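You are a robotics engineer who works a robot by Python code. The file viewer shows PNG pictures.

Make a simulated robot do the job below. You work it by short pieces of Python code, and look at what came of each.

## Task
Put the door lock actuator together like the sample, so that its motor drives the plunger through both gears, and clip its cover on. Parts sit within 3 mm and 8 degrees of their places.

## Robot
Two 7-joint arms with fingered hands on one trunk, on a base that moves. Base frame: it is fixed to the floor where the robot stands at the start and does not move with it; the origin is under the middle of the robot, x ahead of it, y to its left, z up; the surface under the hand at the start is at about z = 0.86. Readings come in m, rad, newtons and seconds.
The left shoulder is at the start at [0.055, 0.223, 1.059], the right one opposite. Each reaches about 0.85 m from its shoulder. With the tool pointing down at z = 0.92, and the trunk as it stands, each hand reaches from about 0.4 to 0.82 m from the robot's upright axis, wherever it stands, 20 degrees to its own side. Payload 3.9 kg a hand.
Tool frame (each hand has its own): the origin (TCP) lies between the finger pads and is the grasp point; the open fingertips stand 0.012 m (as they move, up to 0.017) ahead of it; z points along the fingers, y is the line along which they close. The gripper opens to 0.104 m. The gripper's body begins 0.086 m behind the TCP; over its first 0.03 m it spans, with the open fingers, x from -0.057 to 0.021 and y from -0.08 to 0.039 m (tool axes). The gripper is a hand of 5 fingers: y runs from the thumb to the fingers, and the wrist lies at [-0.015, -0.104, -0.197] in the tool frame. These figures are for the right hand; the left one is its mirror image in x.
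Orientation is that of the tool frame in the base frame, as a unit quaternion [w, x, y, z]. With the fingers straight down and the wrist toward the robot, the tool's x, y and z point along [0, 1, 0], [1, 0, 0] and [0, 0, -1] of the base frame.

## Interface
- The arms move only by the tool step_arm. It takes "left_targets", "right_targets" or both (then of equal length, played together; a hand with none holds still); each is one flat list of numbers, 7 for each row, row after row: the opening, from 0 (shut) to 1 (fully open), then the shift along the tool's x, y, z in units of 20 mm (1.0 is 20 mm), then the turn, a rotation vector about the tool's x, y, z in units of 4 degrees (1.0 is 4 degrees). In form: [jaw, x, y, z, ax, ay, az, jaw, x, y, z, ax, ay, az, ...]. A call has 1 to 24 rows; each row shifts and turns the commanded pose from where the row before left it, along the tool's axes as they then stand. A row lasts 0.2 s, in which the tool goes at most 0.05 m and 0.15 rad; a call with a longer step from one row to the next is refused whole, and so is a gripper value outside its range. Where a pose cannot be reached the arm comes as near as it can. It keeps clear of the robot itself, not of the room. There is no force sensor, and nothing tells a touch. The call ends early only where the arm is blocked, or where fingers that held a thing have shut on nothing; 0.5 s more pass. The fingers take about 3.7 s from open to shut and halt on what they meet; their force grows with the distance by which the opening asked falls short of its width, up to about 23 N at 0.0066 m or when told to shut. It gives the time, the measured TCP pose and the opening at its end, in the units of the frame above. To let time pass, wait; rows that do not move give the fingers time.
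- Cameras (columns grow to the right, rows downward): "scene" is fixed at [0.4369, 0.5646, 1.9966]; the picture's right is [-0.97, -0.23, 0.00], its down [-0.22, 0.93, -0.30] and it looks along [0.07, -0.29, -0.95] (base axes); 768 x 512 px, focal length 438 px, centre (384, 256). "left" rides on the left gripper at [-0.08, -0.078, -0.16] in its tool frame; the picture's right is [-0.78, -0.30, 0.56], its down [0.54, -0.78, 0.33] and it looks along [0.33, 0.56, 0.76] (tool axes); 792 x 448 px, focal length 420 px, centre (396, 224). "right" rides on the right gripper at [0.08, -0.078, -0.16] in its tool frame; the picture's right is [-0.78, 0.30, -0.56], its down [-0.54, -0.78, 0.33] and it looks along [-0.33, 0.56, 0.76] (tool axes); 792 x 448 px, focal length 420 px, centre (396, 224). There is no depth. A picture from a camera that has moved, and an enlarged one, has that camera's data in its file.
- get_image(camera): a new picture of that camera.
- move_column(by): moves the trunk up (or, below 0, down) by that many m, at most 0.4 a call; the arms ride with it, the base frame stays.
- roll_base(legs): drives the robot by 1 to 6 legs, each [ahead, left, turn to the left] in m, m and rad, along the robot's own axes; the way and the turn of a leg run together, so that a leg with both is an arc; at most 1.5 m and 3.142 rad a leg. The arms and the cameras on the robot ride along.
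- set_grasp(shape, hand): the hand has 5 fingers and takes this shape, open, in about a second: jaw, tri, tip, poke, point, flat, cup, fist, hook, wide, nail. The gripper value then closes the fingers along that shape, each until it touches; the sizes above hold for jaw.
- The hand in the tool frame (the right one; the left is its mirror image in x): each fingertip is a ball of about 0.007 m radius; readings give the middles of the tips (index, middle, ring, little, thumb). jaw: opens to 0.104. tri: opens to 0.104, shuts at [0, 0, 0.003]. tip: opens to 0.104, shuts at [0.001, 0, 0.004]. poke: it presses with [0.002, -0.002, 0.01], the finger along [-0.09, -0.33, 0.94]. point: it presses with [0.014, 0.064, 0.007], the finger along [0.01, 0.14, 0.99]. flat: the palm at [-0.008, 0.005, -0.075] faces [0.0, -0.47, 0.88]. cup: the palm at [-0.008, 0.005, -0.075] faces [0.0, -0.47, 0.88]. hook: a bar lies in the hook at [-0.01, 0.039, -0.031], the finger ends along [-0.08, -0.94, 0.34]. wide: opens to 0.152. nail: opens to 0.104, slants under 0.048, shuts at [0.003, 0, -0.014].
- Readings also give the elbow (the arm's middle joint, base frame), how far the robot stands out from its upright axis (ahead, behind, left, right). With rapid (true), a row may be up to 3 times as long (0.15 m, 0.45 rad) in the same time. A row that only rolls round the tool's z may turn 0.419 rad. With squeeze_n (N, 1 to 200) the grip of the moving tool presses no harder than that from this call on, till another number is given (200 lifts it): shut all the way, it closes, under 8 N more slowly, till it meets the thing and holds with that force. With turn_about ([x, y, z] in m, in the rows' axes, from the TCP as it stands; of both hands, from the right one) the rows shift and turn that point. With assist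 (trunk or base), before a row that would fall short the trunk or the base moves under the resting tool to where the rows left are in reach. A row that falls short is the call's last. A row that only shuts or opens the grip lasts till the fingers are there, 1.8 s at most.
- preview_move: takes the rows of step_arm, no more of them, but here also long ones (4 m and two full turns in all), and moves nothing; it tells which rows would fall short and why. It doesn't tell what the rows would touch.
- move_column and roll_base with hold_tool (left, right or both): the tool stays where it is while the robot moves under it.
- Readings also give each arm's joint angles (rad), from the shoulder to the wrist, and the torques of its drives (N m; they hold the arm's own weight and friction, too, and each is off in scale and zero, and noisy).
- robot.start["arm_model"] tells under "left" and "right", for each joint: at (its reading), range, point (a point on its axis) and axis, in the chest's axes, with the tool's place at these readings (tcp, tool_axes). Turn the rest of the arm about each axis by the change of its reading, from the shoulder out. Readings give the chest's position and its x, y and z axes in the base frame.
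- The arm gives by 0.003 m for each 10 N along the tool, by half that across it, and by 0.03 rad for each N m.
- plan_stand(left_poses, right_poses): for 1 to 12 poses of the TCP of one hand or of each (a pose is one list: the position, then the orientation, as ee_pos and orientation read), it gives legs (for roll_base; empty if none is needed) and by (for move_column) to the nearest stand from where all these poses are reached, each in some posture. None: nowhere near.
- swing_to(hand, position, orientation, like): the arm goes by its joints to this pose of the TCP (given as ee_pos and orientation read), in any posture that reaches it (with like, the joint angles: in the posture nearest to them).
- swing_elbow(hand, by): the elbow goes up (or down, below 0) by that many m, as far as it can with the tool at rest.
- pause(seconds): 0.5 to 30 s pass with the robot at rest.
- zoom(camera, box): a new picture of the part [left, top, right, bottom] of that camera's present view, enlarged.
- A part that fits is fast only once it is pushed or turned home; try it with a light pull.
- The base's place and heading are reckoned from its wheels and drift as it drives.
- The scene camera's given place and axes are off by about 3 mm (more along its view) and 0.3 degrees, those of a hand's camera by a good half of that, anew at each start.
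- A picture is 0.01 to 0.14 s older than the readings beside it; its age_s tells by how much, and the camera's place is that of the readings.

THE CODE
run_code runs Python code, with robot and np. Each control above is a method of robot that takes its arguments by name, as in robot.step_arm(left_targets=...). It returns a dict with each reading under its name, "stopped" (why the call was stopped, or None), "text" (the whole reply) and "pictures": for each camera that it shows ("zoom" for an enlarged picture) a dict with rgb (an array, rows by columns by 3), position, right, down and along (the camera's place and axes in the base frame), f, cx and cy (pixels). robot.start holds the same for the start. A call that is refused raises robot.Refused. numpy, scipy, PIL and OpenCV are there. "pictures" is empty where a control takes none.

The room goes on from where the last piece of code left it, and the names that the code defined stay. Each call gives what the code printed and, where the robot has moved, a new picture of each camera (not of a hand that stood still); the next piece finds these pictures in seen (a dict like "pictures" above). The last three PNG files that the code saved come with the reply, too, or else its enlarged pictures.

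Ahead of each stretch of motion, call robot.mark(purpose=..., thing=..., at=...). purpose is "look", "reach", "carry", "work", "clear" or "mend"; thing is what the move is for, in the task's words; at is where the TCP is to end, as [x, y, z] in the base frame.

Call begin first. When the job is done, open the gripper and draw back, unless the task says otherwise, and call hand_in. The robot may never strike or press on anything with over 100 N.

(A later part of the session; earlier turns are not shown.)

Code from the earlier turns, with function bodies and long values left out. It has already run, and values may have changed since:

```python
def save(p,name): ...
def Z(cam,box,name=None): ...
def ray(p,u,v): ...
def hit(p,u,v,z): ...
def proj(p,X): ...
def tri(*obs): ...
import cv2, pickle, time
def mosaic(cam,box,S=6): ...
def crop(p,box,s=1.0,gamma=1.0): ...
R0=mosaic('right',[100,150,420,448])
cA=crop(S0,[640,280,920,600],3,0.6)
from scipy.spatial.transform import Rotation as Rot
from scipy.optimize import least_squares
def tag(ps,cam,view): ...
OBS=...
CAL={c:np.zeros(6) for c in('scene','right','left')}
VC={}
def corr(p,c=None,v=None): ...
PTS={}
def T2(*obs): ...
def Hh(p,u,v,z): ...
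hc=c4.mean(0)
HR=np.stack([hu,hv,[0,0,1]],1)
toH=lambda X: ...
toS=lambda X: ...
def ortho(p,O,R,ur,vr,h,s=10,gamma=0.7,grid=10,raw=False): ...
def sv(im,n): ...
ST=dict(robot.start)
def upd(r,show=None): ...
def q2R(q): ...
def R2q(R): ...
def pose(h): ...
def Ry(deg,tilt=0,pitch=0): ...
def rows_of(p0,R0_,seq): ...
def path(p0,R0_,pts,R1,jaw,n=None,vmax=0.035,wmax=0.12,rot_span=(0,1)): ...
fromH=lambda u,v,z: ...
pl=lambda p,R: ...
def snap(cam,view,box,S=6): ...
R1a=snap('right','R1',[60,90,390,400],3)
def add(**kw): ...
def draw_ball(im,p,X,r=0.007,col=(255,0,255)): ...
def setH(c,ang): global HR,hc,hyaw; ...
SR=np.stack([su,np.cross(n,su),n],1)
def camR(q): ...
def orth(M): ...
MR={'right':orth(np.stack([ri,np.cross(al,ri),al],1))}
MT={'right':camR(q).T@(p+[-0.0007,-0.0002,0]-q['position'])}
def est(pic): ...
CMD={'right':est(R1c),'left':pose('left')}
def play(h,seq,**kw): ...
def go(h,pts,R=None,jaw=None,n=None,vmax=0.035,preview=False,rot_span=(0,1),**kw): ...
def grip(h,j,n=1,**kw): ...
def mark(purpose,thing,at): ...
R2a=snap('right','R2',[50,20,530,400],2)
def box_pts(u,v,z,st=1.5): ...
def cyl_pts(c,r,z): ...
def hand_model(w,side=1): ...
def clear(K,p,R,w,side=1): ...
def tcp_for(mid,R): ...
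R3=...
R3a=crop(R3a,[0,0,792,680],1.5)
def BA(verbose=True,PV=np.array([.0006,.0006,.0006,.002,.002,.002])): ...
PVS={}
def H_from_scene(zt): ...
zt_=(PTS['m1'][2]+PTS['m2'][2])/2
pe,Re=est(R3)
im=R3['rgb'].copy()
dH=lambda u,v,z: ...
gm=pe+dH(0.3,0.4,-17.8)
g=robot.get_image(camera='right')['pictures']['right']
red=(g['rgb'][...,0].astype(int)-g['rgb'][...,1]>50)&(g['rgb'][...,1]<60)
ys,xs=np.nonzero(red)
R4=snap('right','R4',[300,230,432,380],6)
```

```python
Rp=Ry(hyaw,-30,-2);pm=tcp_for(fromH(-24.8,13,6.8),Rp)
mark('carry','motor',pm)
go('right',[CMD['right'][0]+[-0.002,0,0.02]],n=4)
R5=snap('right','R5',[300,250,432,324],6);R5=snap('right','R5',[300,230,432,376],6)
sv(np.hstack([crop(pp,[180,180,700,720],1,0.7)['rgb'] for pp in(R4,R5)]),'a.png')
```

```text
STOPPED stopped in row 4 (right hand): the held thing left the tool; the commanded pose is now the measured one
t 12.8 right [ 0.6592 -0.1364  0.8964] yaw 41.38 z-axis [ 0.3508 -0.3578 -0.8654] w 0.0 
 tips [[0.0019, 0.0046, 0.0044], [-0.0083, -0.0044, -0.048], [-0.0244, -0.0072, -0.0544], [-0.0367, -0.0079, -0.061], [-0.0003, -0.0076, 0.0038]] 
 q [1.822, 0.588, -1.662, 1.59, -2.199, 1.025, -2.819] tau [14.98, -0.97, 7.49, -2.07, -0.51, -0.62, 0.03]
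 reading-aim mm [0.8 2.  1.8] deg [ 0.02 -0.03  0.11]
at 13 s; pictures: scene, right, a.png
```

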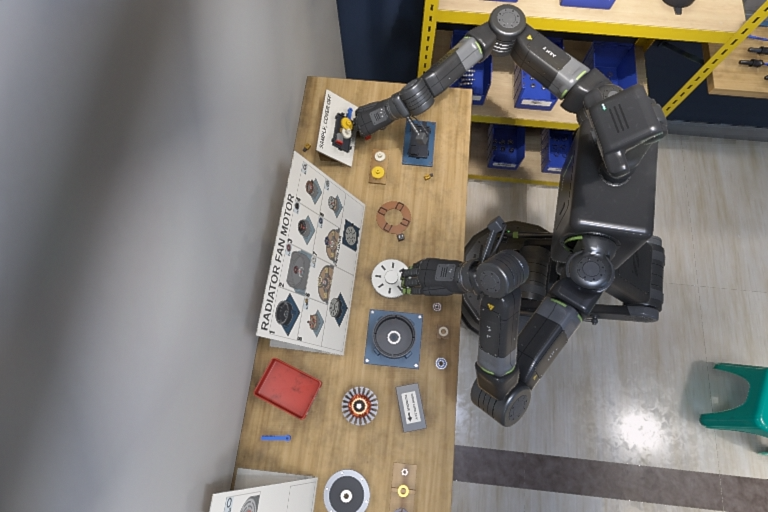

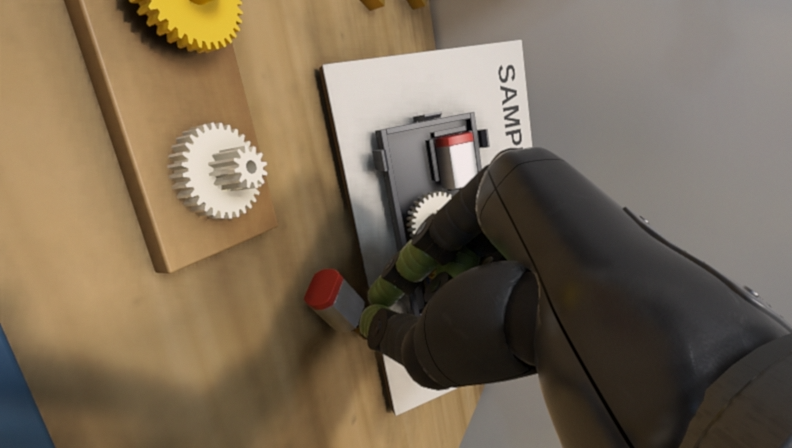

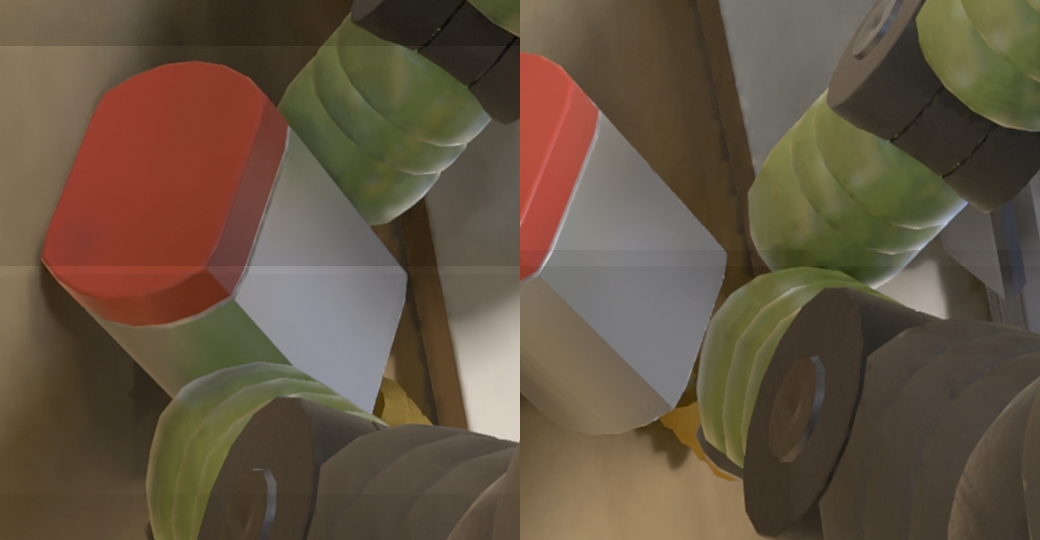

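```python
R0['tool']=(np.array(robot.start['right_ee_pos']),q2R(robot.start['right_orientation']))
R5a=snap('right','R5',[150,20,546,360],3);save(R5a,'a.png')
for k in('W','card4','card1','sNL','sFL'):print(k,proj(corr(R5a),PTS[k]))
for pp in (R0,R1a,R2a,R3a,R4,R5):
    p_,R_=pp['tool'];Rn=orth(camR(pp))@MR['right'].T
    d=pp['position']-Rn@[0.08,-0.078,-0.16]-p_;print(pp['view'],(d*1e3).round(1),(Rn.T@d*1e3).round(1),((est(pp)[0]-p_)*1e3).round(1))
print(MR['right']@(-MT['right']))
save(crop(R5,[0,180,620,720],1.5,0.7),'b.png')
```

```text
W [297.1883 444.6776]
card4 [512.5989 138.0957]
card1 [1110.3277   62.374 ]
sNL [687.9164 332.9347]
sFL [969.0036 279.2453]
R0 [ 0.3 -0.7 -0.3] [-0.7  0.3  0.3] [-0.5 -1.6 -1.1]
R1 [0.5 1.3 1. ] [ 1.1  0.9 -1. ] [ 0.1 -0.3  0.7]
R2 [-1.5 -0.8 -0.4] [-0.4 -1.7  0.3] [-1.4 -1.8 -0.8]
R3 [ 0.3 -0.3 -1. ] [0.1 0.  1.1] [ 0.3 -1.6 -0.9]
R4 [-0.7  1.1 -1.3] [1.7 0.2 0.5] [-0.4 -0.3 -1.2]
R5 [ 0.6  0.5 -1. ] [0.5 0.8 0.9] [ 0.9 -0.8 -1. ]
[ 0.0804 -0.0765 -0.1604]
at 13 s; pictures: a.png, b.png
```

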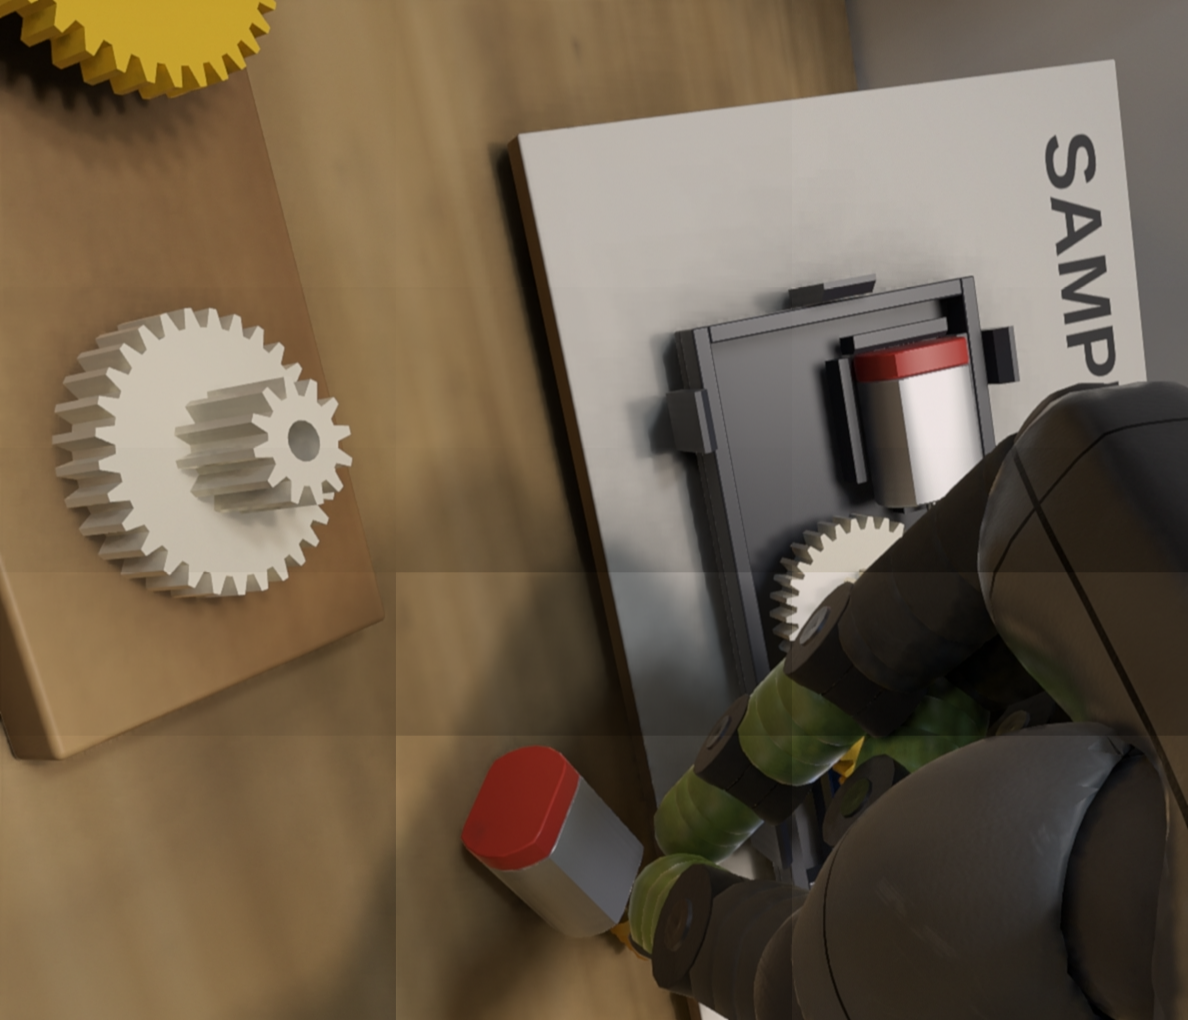

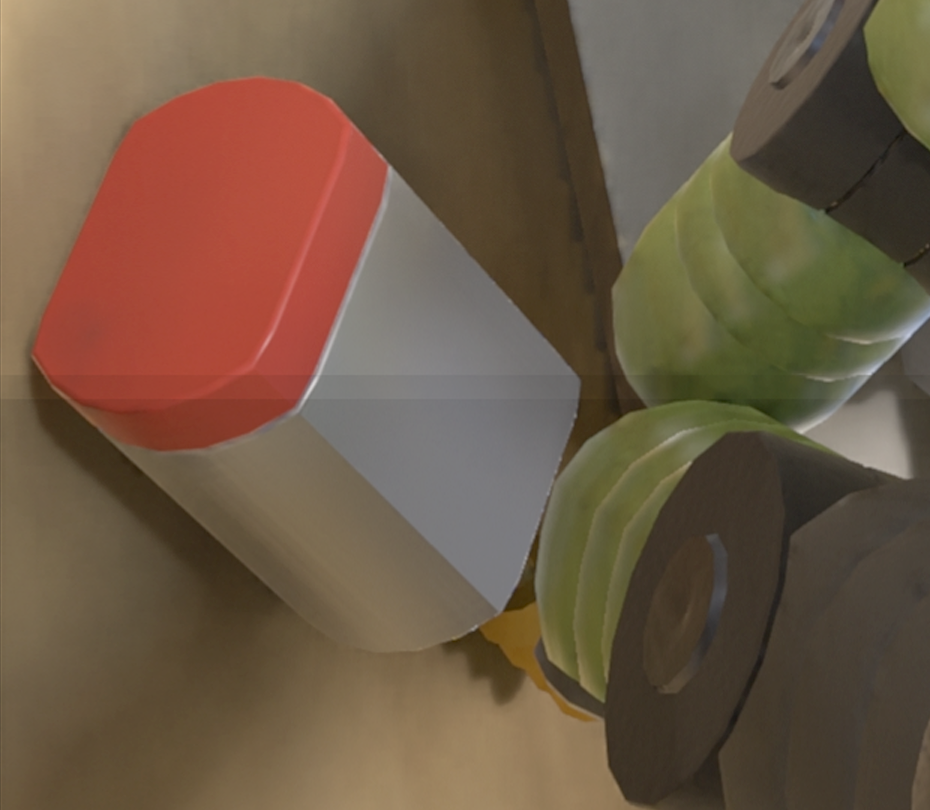

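```python
add(W=(R5a,303.5,441),card4=(R5a,517,135),card1=(R5a,1115,60),sNL=(R5a,692,329),sFL=(R5a,973,276))
OBS['boardBot']=[(R5a,14,758),(R3a,23,754),(R2a,398,488),(R1a,481,596)]
BA()
TV={'right':[R0,R1a,R2a,R3a,R5a],'left':[]}
def fitMT(h):
    v=np.array([camR(corr(pp)).T@(pp['tool'][0]-corr(pp)['position']) for pp in TV[h]]);MT[h]=v.mean(0);print('mount',MR[h]@(-MT[h]),'sd',v.std(0))
fitMT('right')
print('table',PTS['boardBot'],toH(PTS['boardBot']),toH(PTS['m1']),toH(PTS['m2']))
c5=crop(R5,[0,180,620,720],1.5,0.7)
for z in(-2,-3):
    P=np.array([toH(Hh(c5,*q,hc[2]+z*1e-3)) for q in [(580,380),(498,613),(389,166),(299,412)]]);print(P,np.degrees(np.arctan2(*(P[0]+P[1]-P[2]-P[3])[[1,0]])))
pe,Re=est(R5);im=c5['rgb'].copy()
for i in(0,4):
    X=pe+Re@np.array(ST['right_fingertips'][i]);print(toH(X));draw_ball(im,c5,X)
sv(im,'a.png')
```

```text
H [ 0.4988 -0.1467  0.8769] 7.296574044480437
scene [ -0.6  -0.  -12.   -1.   -1.4  -0.7] +- [2.6 2.5 3.4 2.2 2.2 2.5]
right [ 0.3 -0.3  0.6 -0.4 -0.5 -2.3] +- [1.  1.  1.7 2.1 2.1 2.3]
left [ 0.   0.2 -0.5  0.6 -0.4  1. ] +- [1.5 1.2 2.1 2.6 2.9 2.6]
R1 [ 0.32  0.19 -0.19 -0.58  0.42 -0.05]
R2 [ 0.08 -0.11 -0.03  1.95  0.77 -0.36]
R3 [ 0.17 -0.29 -0.05 -0.04  0.07  0.27]
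R5 [-0.29  0.1   0.07 -0.69 -0.65 -0.24]
  resid boardBot [ 0.1 -0.   0.6 -0.4 -2.   1.4  1.5 -0.2]
mount [ 0.0798 -0.0773 -0.1595] sd [0.0005 0.0008 0.0008]
table [ 0.58   -0.1007  0.8584] [-35.3202  86.4204 -18.5205] [ -1.4418 162.0485  -3.466 ] [  5.9166 149.4618  -2.8032]
[[ 16.3063 172.0113  -2.    ]
 [ 24.2986 160.2722  -2.    ]
 [ -2.0809 159.4202  -2.    ]
 [  6.3264 148.1134  -2.    ]] 34.24325424262779
[[ 17.0347 173.3958  -3.    ]
 [ 25.0958 161.5558  -3.    ]
 [ -1.5105 160.6964  -3.    ]
 [  6.9691 149.2924  -3.    ]] 34.243254242628005
[  7.6303 165.0775  13.8097]
[ 15.8151 155.8269  15.0243]
at 13 s; pictures: a.png
```

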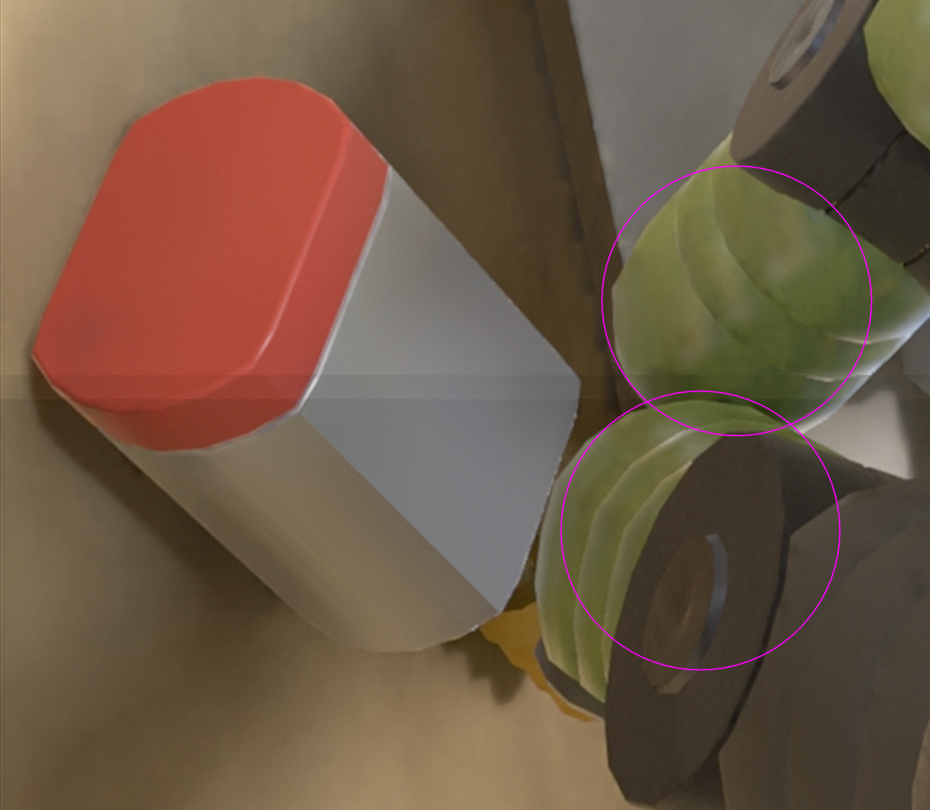

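```python
CMD['right']=(pe,Re)
Rm=Ry(hyaw+33.3,-30,-2);gm=fromH(13.0,162.4,-9.5)-Rm@np.array([0.0003,0,0.0035])
mark('mend','motor',gm)
seq=[(pe,Re,0.26)]+path(pe,Re,[gm+[0,0,0.012],gm],Rm,0.26,5)
play('right',seq)
R6=snap('right','R6',[300,230,432,376],6);save(crop(R6,[100,100,792,876],1,0.7),'a.png')
pe,Re=est(R6)
for i in(0,4):print(toH(pe+Re@np.array(ST['right_fingertips'][i])))
```

```text
t 14.9 right [ 0.6595 -0.1384  0.8719] yaw 41.34 z-axis [ 0.3536 -0.3552 -0.8653] w 0.0273 
 tips [[0.0, 0.0198, 0.0038], [-0.0083, -0.0044, -0.048], [-0.0244, -0.0072, -0.0544], [-0.0367, -0.0079, -0.061], [-0.0003, -0.0216, 0.0026]] 
 q [1.78, 0.592, -1.676, 1.59, -2.25, 0.993, -2.791] tau [13.74, -0.36, 5.23, -2.23, -0.56, -0.64, -0.01]
 reading-aim mm [-1.  -0.4  1.3] deg [ 0.2  -0.23 -0.25]
[  1.8026 178.1616  -6.7196]
[ 24.693  143.644   -6.9455]
at 15 s; pictures: scene, right, a.png
```

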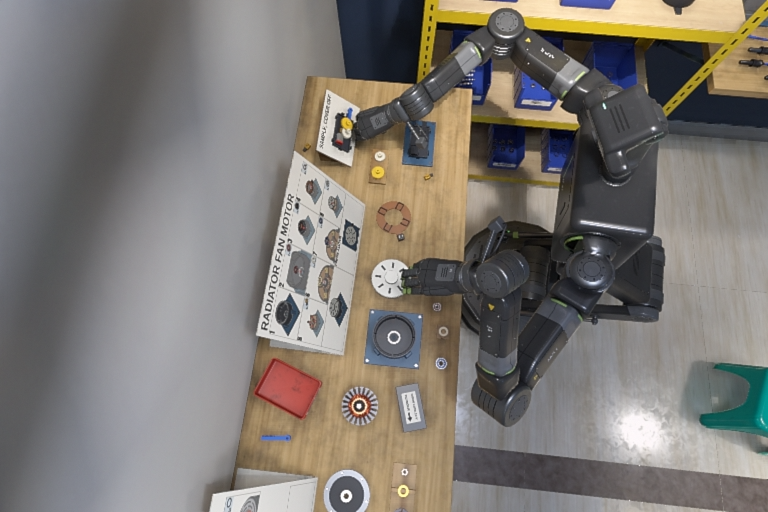

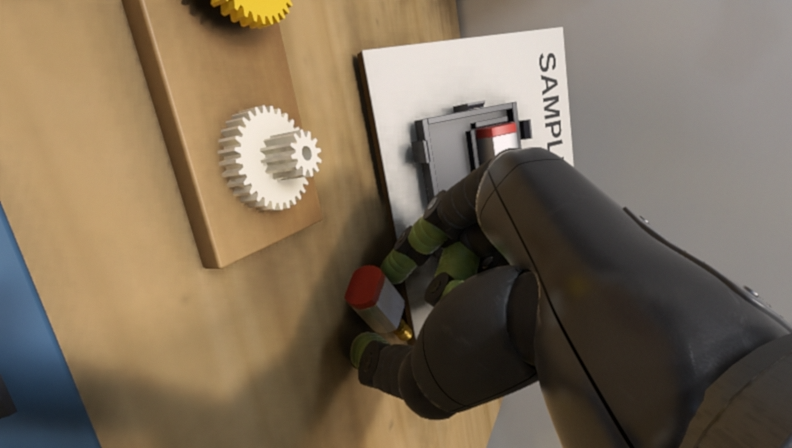

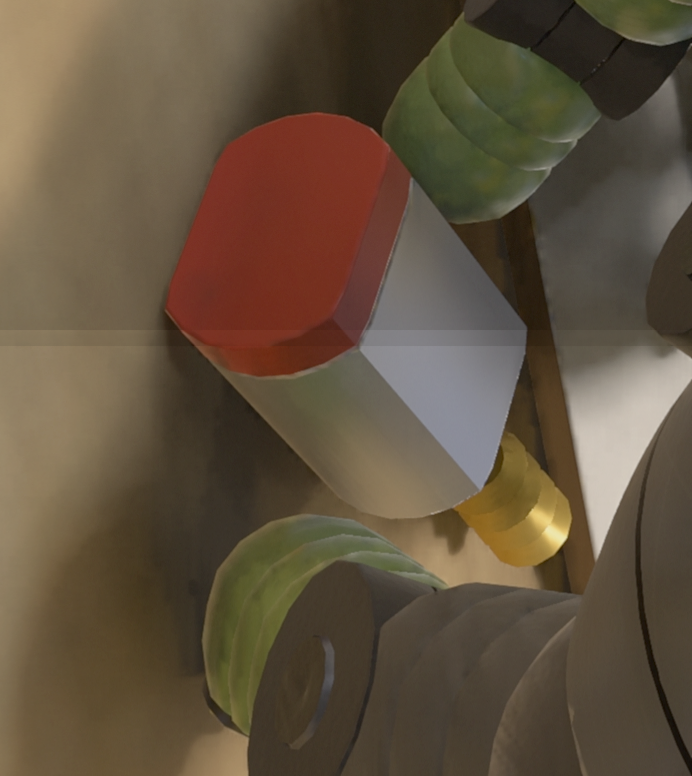

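```python
NRM={k:SR[:,2].copy() for k in('sW','sY','sP','card1','card2','card3','card4','sFL','sNL')}
def track(p,name,rad=0.0035,srch=0.003,X=None):
    X=PTS[name];n_=NRM.get(name,np.array([0,0,1.]))
    e1=np.cross([0,1.,0],n_);e1/=np.linalg.norm(e1);Rl=np.stack([e1,np.cross(n_,e1),n_],1)
    dv=lambda q:(q['position']-X)/np.linalg.norm(q['position']-X)
    refs=[o for o in OBS[name] if o[0]['view']!=p['view']]
    ref=min(refs,key=lambda o:np.linalg.norm(dv(o[0])-dv(p))+0.5*np.linalg.norm(o[0]['position']-X)+(0.15 if o[0].get('auto') else 0))
    o,d=ray(corr(ref[0]),ref[1],ref[2]);Xr=o+d*((X-o)@n_)/(d@n_)
    s=12;r_=rad*1e3;b=r_+srch*1e3
    A=ortho(ref[0],Xr,Rl,(-r_,r_),(-r_,r_),0,s,0.7,0);B=ortho(p,X,Rl,(-b,b),(-b,b),0,s,0.7,0)
    def ft(im):
        g_=cv2.GaussianBlur(im.astype(np.float32),(0,0),1.8)
        return np.sqrt(np.sqrt((cv2.Sobel(g_,-1,1,0)**2+cv2.Sobel(g_,-1,0,1)**2).sum(2)))
    M=cv2.matchTemplate(ft(B),ft(A),cv2.TM_CCOEFF_NORMED);_,sc_,_,(x,y)=cv2.minMaxLoc(M)
    du=(x-(M.shape[1]-1)/2)/s;dv_=-(y-(M.shape[0]-1)/2)/s
    return proj(corr(p),X+Rl@[du*1e-3,dv_*1e-3,0]),sc_,(round(du,2),round(dv_,2))
def locate(h,view,names,srch=0.003,thr=0.6,fit=True):
    g=robot.get_image(camera=h)['pictures'][h];tag([g],h,view);g['tool']=pose(h);out=[]
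    for k in names:
        if (PTS[k]-g['position'])@g['along']<0.03: continue
        u,v=proj(corr(g),PTS[k])
        if not(12<u<780 and 12<v<436): continue
        x0=int(np.clip(u-66,0,660));y0=int(np.clip(v-37,0,374));p=Z(h,[x0,y0,x0+132,y0+74]);tag([p],h,view);p['auto']=1
        uv,sc_,d=track(p,k,srch=srch);out.append((k,round(sc_,2),d))
        if sc_>thr: OBS[k]=[o for o in OBS[k] if o[0]['view']!=view]+[(p,*uv)]
    print(out);BA(False)
    if fit: TV[h]=[t for t in TV[h] if t['view']!=view]+[g];fitMT(h)
    pe,Re=est(g);print('est',pe,'H',toH(pe),'est-aim',((pe-CMD[h][0])*1e3).round(1),'est-reading',((pe-pose(h)[0])*1e3).round(1),'rot',np.degrees(Rot.from_matrix(Re@CMD[h][1].T).as_rotvec()).round(2))
    print('tips H',[toH(pe+Re@np.array(ST[h+'_fingertips'][i])).round(1) for i in(0,4)])
    return pe,Re
pe,Re=locate('right','R6',['W','card4','card1','sNL','sFL'])
```

```text
[('W', 0.96, (0.83, 0.17)), ('card4', 0.92, (0.58, -0.0)), ('card1', 0.93, (0.17, -0.17)), ('sNL', 0.91, (0.5, 0.17)), ('sFL', 0.94, (0.42, -0.08))]
H [ 0.4987 -0.1466  0.8771] 7.29137661245521
  resid boardBot [ 0.1 -0.   0.5 -0.4 -2.   1.4  1.5 -0.2]
mount [ 0.0799 -0.0773 -0.1598] sd [0.0004 0.0008 0.0008]
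est [ 0.6591 -0.1378  0.8726] H [ 11.6654 160.1739  -4.5194] est-aim [-1.3  0.1  2. ] est-reading [-0.4  0.6  0.7] rot [ 0.23 -0.09 -0.24]
tips H [array([  2.1, 177.7,  -7.1]), array([ 25. , 143.2,  -7.4])]
at 15 s; pictures: 126_zoom.png, 127_zoom.png, 128_zoom.png
```

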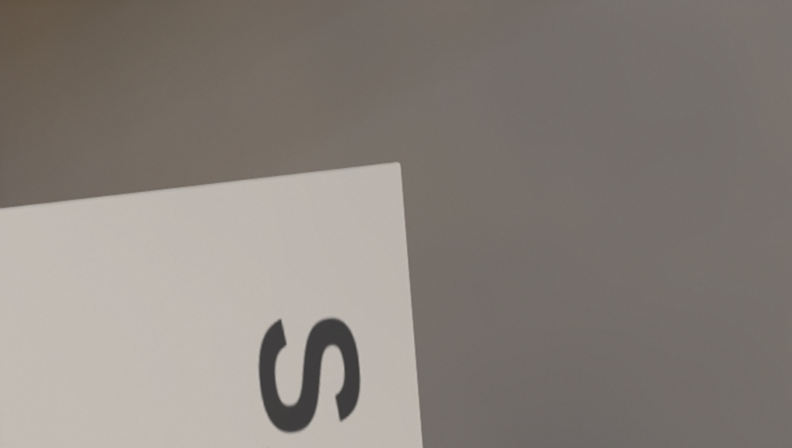

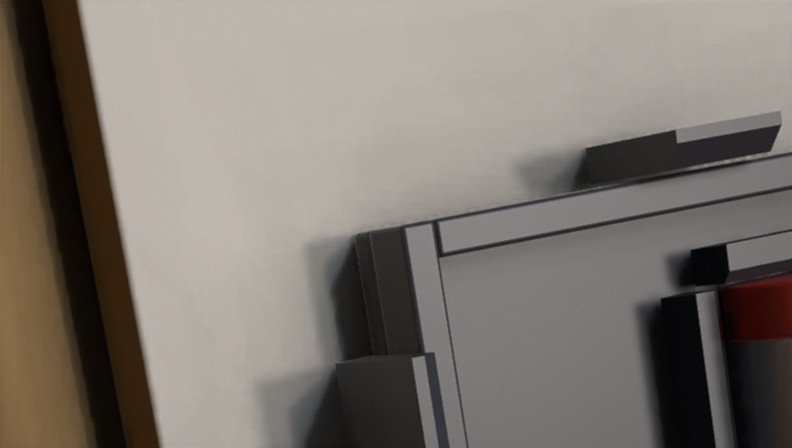

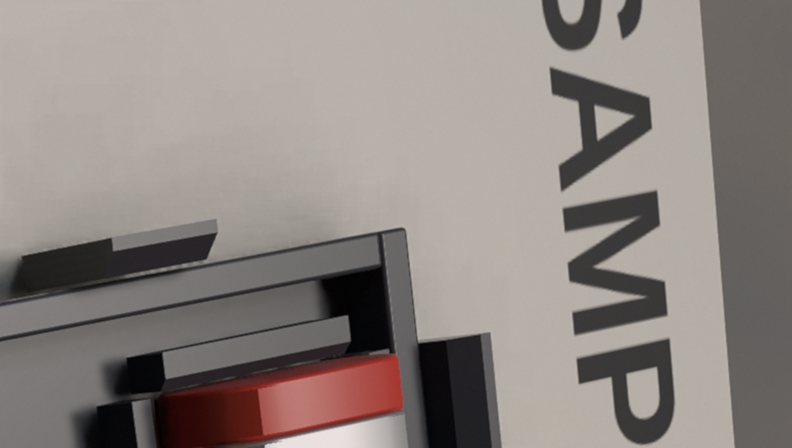

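```python
CMD['right']=(pe,CMD['right'][1])
go('right',[pe+dH(-0.8,1.6,-2.7)],n=2)
pe,Re=locate('right','R7',['W','card4','card1','sNL','sFL'])
grip('right',0,squeeze_n=8)
R8=snap('right','R8',[300,230,432,376],6);save(crop(R8,[100,100,792,876],1,0.7),'a.png')
```

```text
t 15.8 right [ 0.6598 -0.1353  0.8712] yaw 41.37 z-axis [ 0.3515 -0.3601 -0.8642] w 0.026 
 tips [[0.0, 0.0198, 0.0038], [-0.0079, -0.0036, -0.0474], [-0.0244, -0.0072, -0.0544], [-0.0367, -0.0079, -0.061], [-0.0025, -0.0217, 0.0031]] 
 q [1.778, 0.583, -1.677, 1.581, -2.248, 0.995, -2.793] tau [12.92, -0.12, 4.7, -3.06, -0.58, -0.66, 0.08]
 reading-aim mm [-0.8  1.5  1.3] deg [-0.13 -0.08 -0.23]
[('W', 0.96, (0.33, 0.25)), ('card4', 0.91, (0.42, 0.25)), ('card1', 0.93, (0.83, 0.25)), ('sNL', 0.9, (0.58, 0.25)), ('sFL', 0.93, (0.75, 0.17))]
H [ 0.4987 -0.1465  0.8771] 7.286836049835202
  resid boardBot [ 0.1 -0.   0.5 -0.4 -2.   1.4  1.5 -0.2]
mount [ 0.08   -0.0774 -0.16  ] sd [0.0004 0.0008 0.0009]
est [ 0.6589 -0.1359  0.8719] H [  9.8417 160.2753  -5.1623] est-aim [-1.6  0.9  2. ] est-reading [-0.9 -0.6  0.7] rot [-0.02 -0.01 -0.25]
tips H [array([  0.3, 177.8,  -7.9]), array([ 25. , 144.4,  -7.2])]
t 17.4 right [ 0.6618 -0.1349  0.8713] yaw 41.45 z-axis [ 0.3564 -0.358  -0.863 ] w 0.0132 
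 tips [[0.0006, 0.0128, 0.0046], [-0.0079, -0.0038, -0.0544], [-0.0242, -0.0077, -0.06], [-0.0347, -0.0092, -0.0663], [-0.0018, -0.0163, 0.0033]] 
 q [1.778, 0.585, -1.677, 1.58, -2.255, 0.988, -2.794] tau [11.88, 0.12, 4.63, -1.76, -0.18, 0.01, 0.06]
 reading-aim mm [1.2 1.9 1.4] deg [-0.02 -0.38 -0.16]
at 17 s; pictures: scene, right, a.png
```

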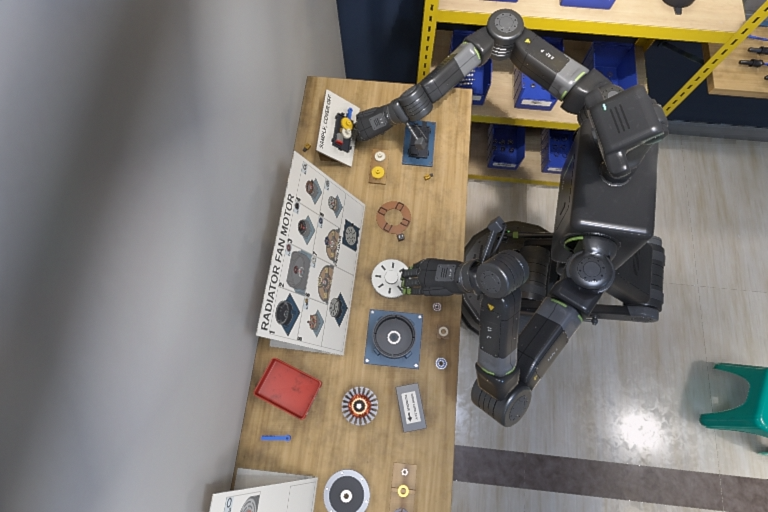

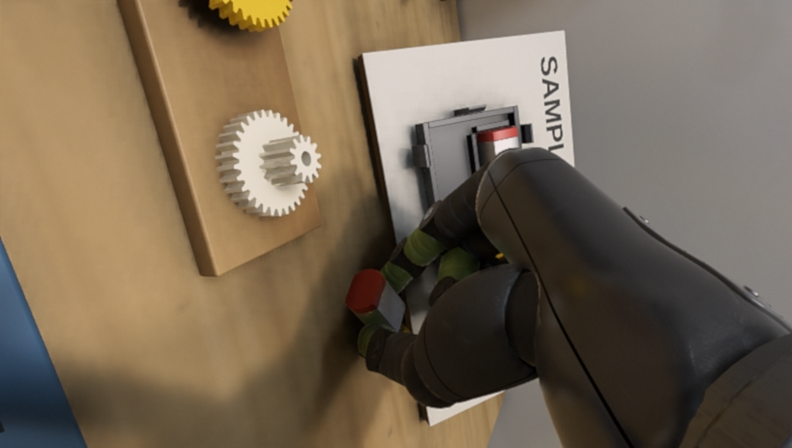

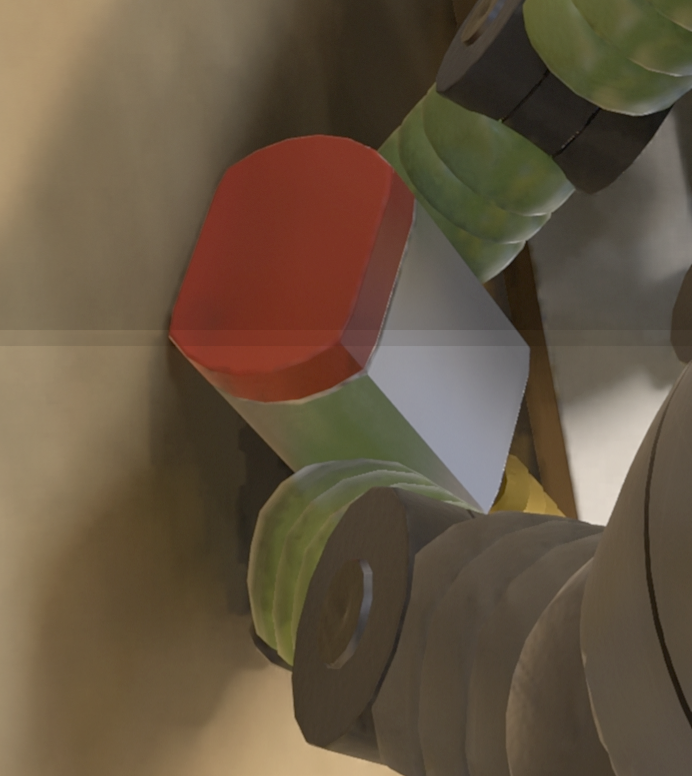

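```python
mark('carry','motor',pm)
p0=CMD['right'][0]
go('right',[p0+dH(0,0,7),p0+dH(0,-12,10)],n=5)
R9=snap('right','R9',[300,230,432,376],6)
sv(np.hstack([crop(pp,[220,180,740,720],1,0.7)['rgb'] for pp in(R8,R9)]),'a.png')
```

```text
t 18.6 right [ 0.6496 -0.1386  0.8768] yaw 41.38 z-axis [ 0.3531 -0.3607 -0.8633] w 0.0124 
 tips [[0.0007, 0.0136, 0.0035], [-0.0079, -0.0017, -0.0577], [-0.0255, -0.0053, -0.0651], [-0.0385, -0.0061, -0.0702], [-0.0018, -0.0163, 0.0033]] 
 q [1.794, 0.609, -1.674, 1.634, -2.25, 1.021, -2.779] tau [15.57, 0.1, 7.42, -1.25, -0.55, -0.56, -0.01]
 reading-aim mm [ 0.9 -0.2 -3.1] deg [-0.17 -0.19 -0.22]
at 19 s; pictures: scene, right, a.png
```

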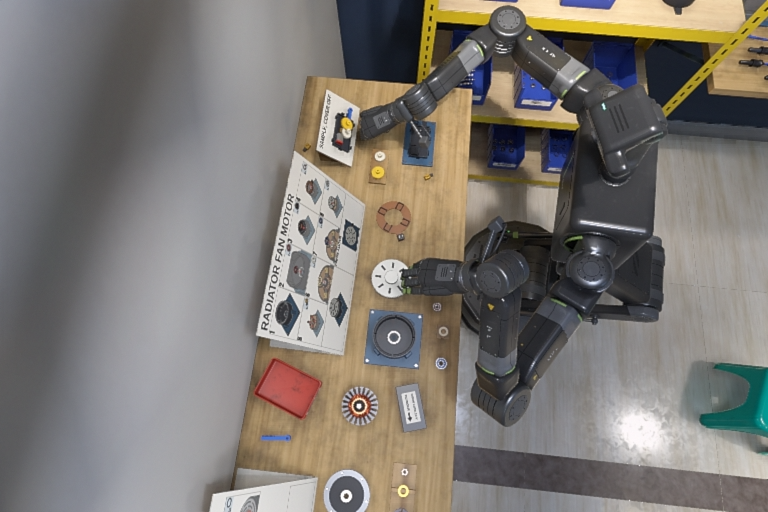

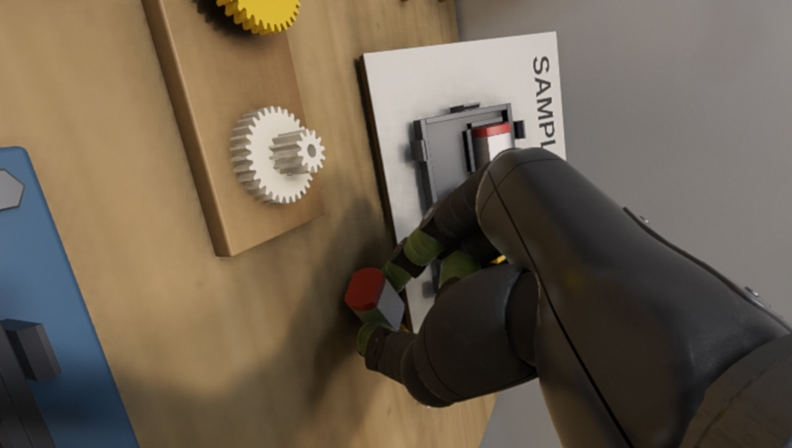

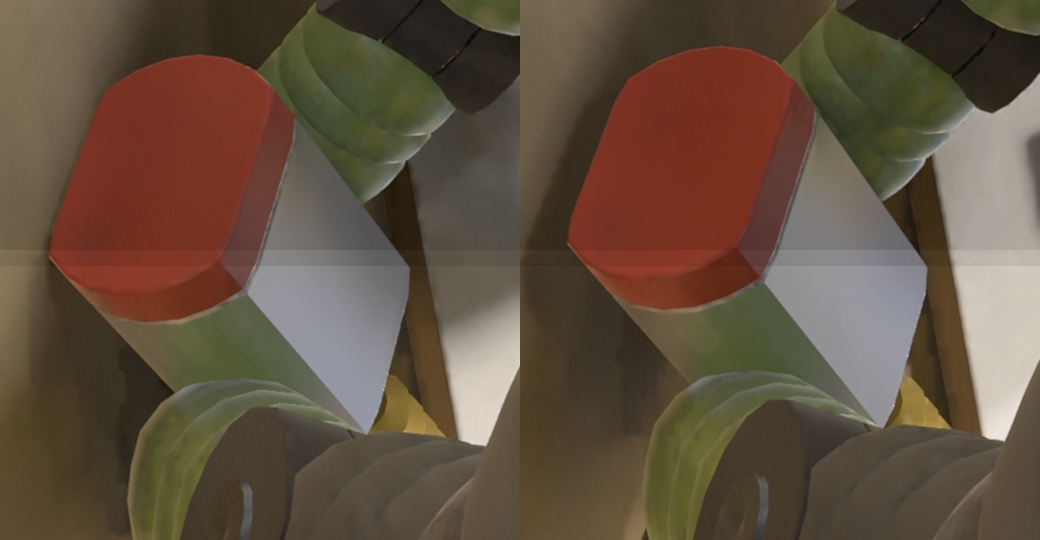

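```python
pe,Re=locate('right','R9',['W','card4','card1','sNL','sFL'])
CMD['right']=(pe,CMD['right'][1])
Rp=Ry(hyaw,-30,-2);pm=tcp_for(fromH(-25.5,12.5,22),Rp)
pts=[pe+dH(0,-10,28),pm+dH(0,25,12),pm]
seq=go('right',pts,Rp,n=13,preview=True)
play('right',seq)
R10=snap('right','R10',[130,130,526,448],3);save(crop(R10,[0,0,1188,954],1,0.65),'a.png')
S10=snap('scene','S10',[360,100,488,185]);save(S10,'b.png')
```

```text
[('W', 0.96, (1.58, 0.67)), ('card4', 0.92, (1.17, 0.58)), ('card1', 0.93, (1.0, 0.33)), ('sNL', 0.91, (1.0, 0.67)), ('sFL', 0.93, (0.92, 0.42))]
H [ 0.4986 -0.1463  0.8773] 7.283978773775573
  resid boardBot [ 0.1  0.   0.5 -0.3 -2.   1.3  1.5 -0.2]
mount [ 0.08   -0.0773 -0.1602] sd [0.0006 0.0007 0.0008]
est [ 0.6506 -0.1388  0.8777] H [ 11.8708 151.6728   0.4108] est-aim [ 1.9 -0.5 -2.2] est-reading [ 1.  -0.2  0.9] rot [-0.07 -0.09 -0.22]
tips H [array([  5.1, 163.7,  -2.5]), array([ 23.6, 140. ,  -2. ])]
13 every row is in reach
right fingertips at the last pose, as now bent (base frame): [[0.521, -0.117, 0.9], [0.5, -0.096, 0.957], [0.498, -0.108, 0.971], [0.498, -0.116, 0.982], [0.491, -0.123, 0.901]]
t 21.7 right [ 0.5065 -0.1171  0.9033] yaw 8.39 z-axis [ 0.0958 -0.4903 -0.8662] w 0.0098 
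 tips [[-0.0002, 0.0141, 0.0054], [-0.0079, -0.0017, -0.0577], [-0.0255, -0.0053, -0.0651], [-0.0385, -0.0061, -0.0702], [-0.0034, -0.0158, 0.0032]] 
 q [1.922, 0.454, -1.712, 2.007, -2.208, 1.766, -1.957] tau [13.43, -0.76, 5.73, -2.42, -0.66, 0.09, 0.04]
 reading-aim mm [-0.9  0.4  0.4] deg [0.05 0.2  0.1 ]
at 22 s; pictures: scene, right, a.png, b.png
```

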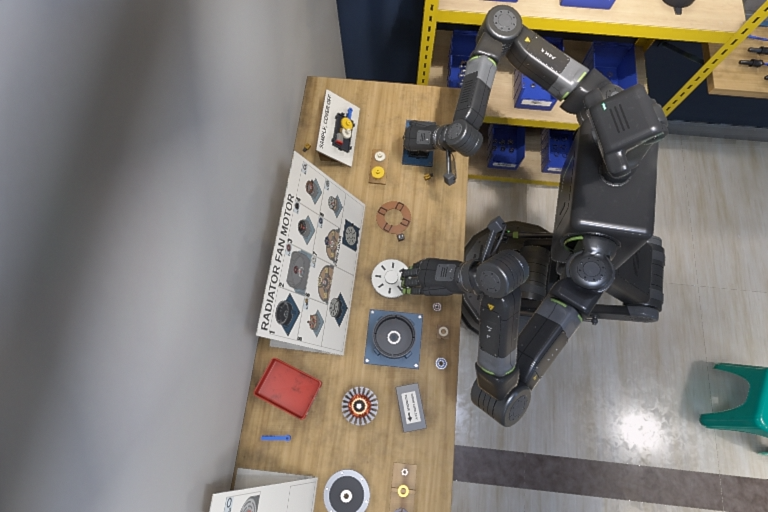

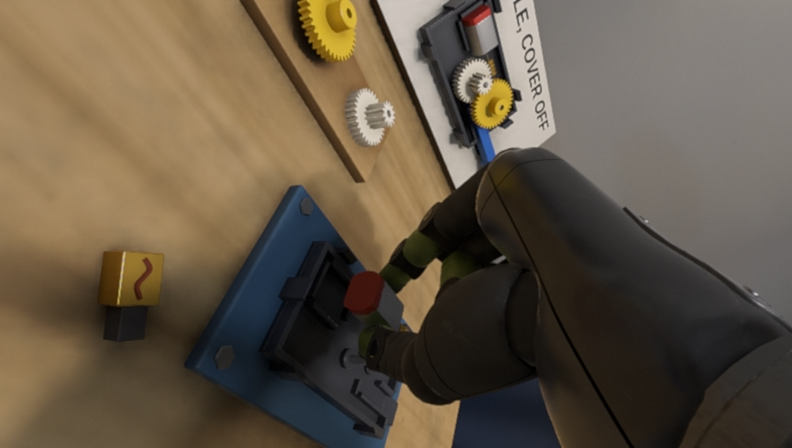

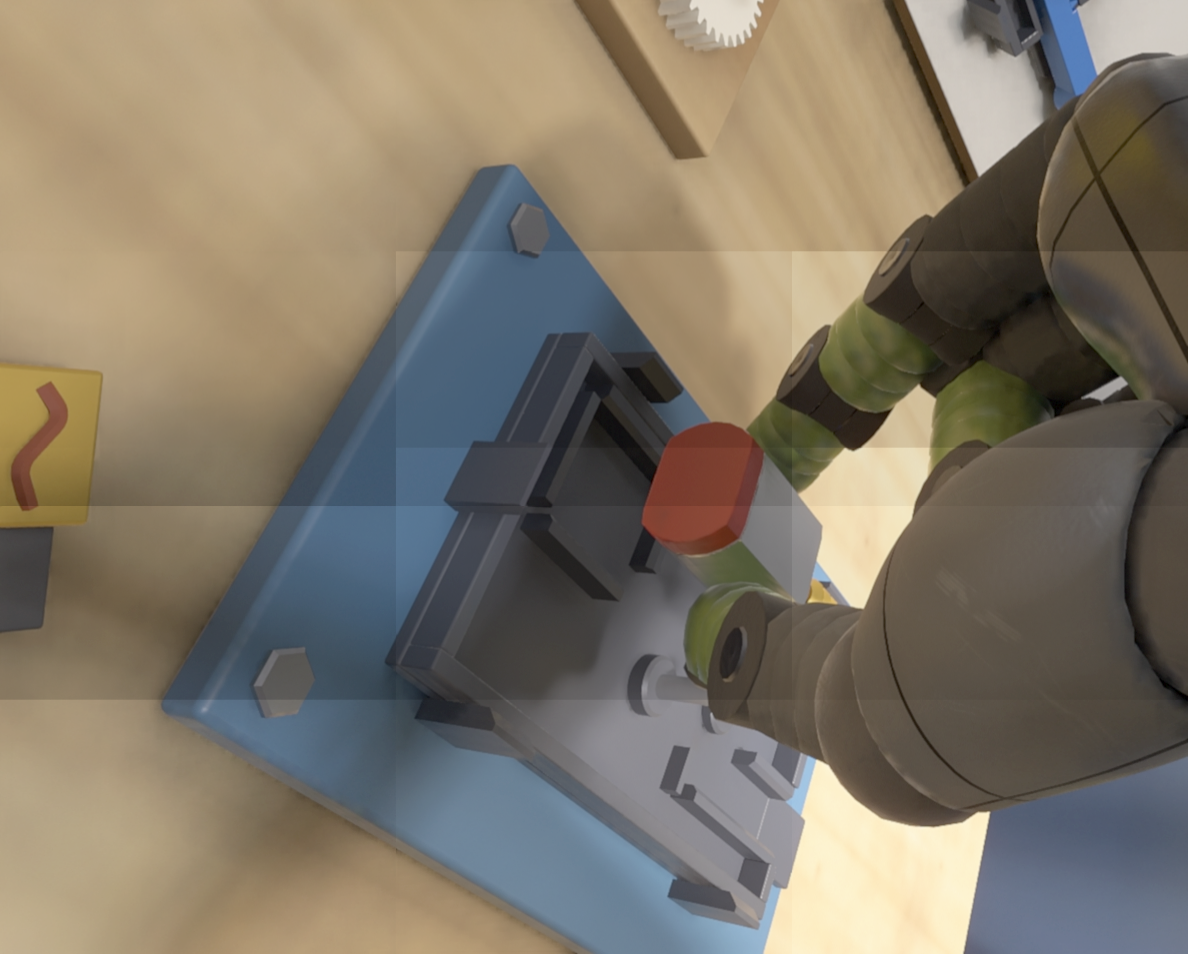

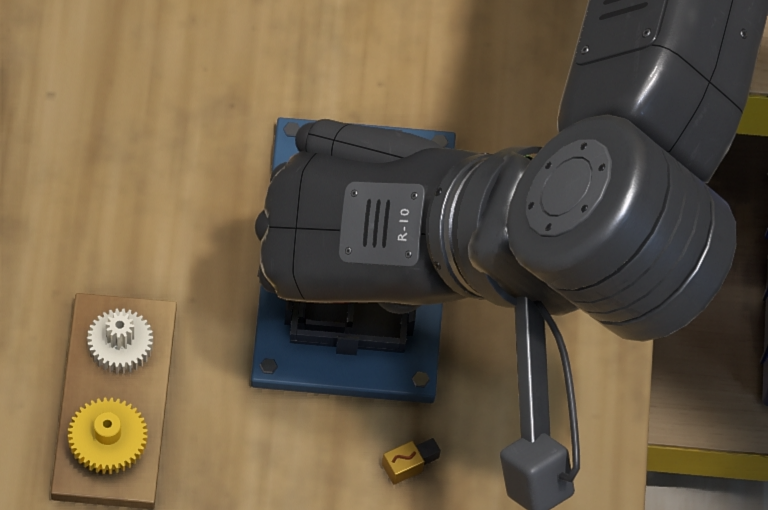

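```python
add(boltFL=(R10,531.5,229.5),hFL=(R10,590,333),boardBot=(R10,675,159))
OBS['boltNL']=[(R10,287,682),(cA,602,837)];OBS['hNL']=[(R10,428,669),(cA,555,731)];OBS['hNR']=[(R10,759,928),(cA,602,169)]
OBS['shelfN']=[(R10,787,887),(cA,546,91)];OBS['shelfF']=[(R10,804,822),(cA,465,85)]
pe,Re=locate('right','R10',['W','Y','sW','sY','sNL','card2'])
for k in('hFL','hNL','hNR','boltFL','boltNL','shelfN','shelfF','boardBot'):print(k,toH(PTS[k]))
R10m=snap('right','R10',[300,230,432,376],6)
c10=crop(R10m,[240,220,660,640],2,0.6);c8=crop(R8,[240,220,660,640],2,0.6);save(c10,'a.png');save(c8,'b.png')
c10h=snap('right','R10',[270,230,402,376],6);save(crop(c10h,[0,0,792,876],1,0.5),'c.png')
```

```text
[('W', 0.96, (-0.33, -0.0)), ('Y', 0.97, (-0.33, -0.08)), ('sW', 0.62, (-0.58, -0.17)), ('sY', 0.8, (-0.92, 0.17)), ('sNL', 0.51, (-2.67, 3.0)), ('card2', 0.95, (0.58, -0.83))]
H [ 0.4987 -0.1462  0.8775] 7.246184223338204
  resid m2 [-0.6  1.2 -0.  -2. ]
  resid boardBot [ 0.4  0.3  1.  -0.2 -2.5  1.2  0.4  0.3 -0.6 -0.5]
  resid hNR [-0.1 -0.6  2.4 -0.5]
mount [ 0.0796 -0.0773 -0.1599] sd [0.0006 0.0007 0.0008]
est [ 0.5065 -0.1176  0.9031] H [-27.4049  11.3638  25.6119] est-aim [-0.9 -0.1  0.2] est-reading [ 0.  -0.5 -0.2] rot [0.06 0.08 0.06]
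tips H [array([-24.8,  25.6,  21.4]), array([-22.6,  -4.3,  24.1])]
hFL [-52.7342  27.786   -0.3546]
hNL [-52.0371 -27.7491  -1.1761]
hNR [ 53.489  -28.8414  -0.539 ]
boltFL [-67.0607  36.8113  -7.1   ]
boltNL [-67.18   -37.1278  -6.5964]
shelfN [ 70.8073 -17.2762  -6.1571]
shelfF [71.0096 -4.2234 -6.4726]
boardBot [-35.3504  85.813  -17.5311]
at 22 s; pictures: a.png, b.png, c.png
```

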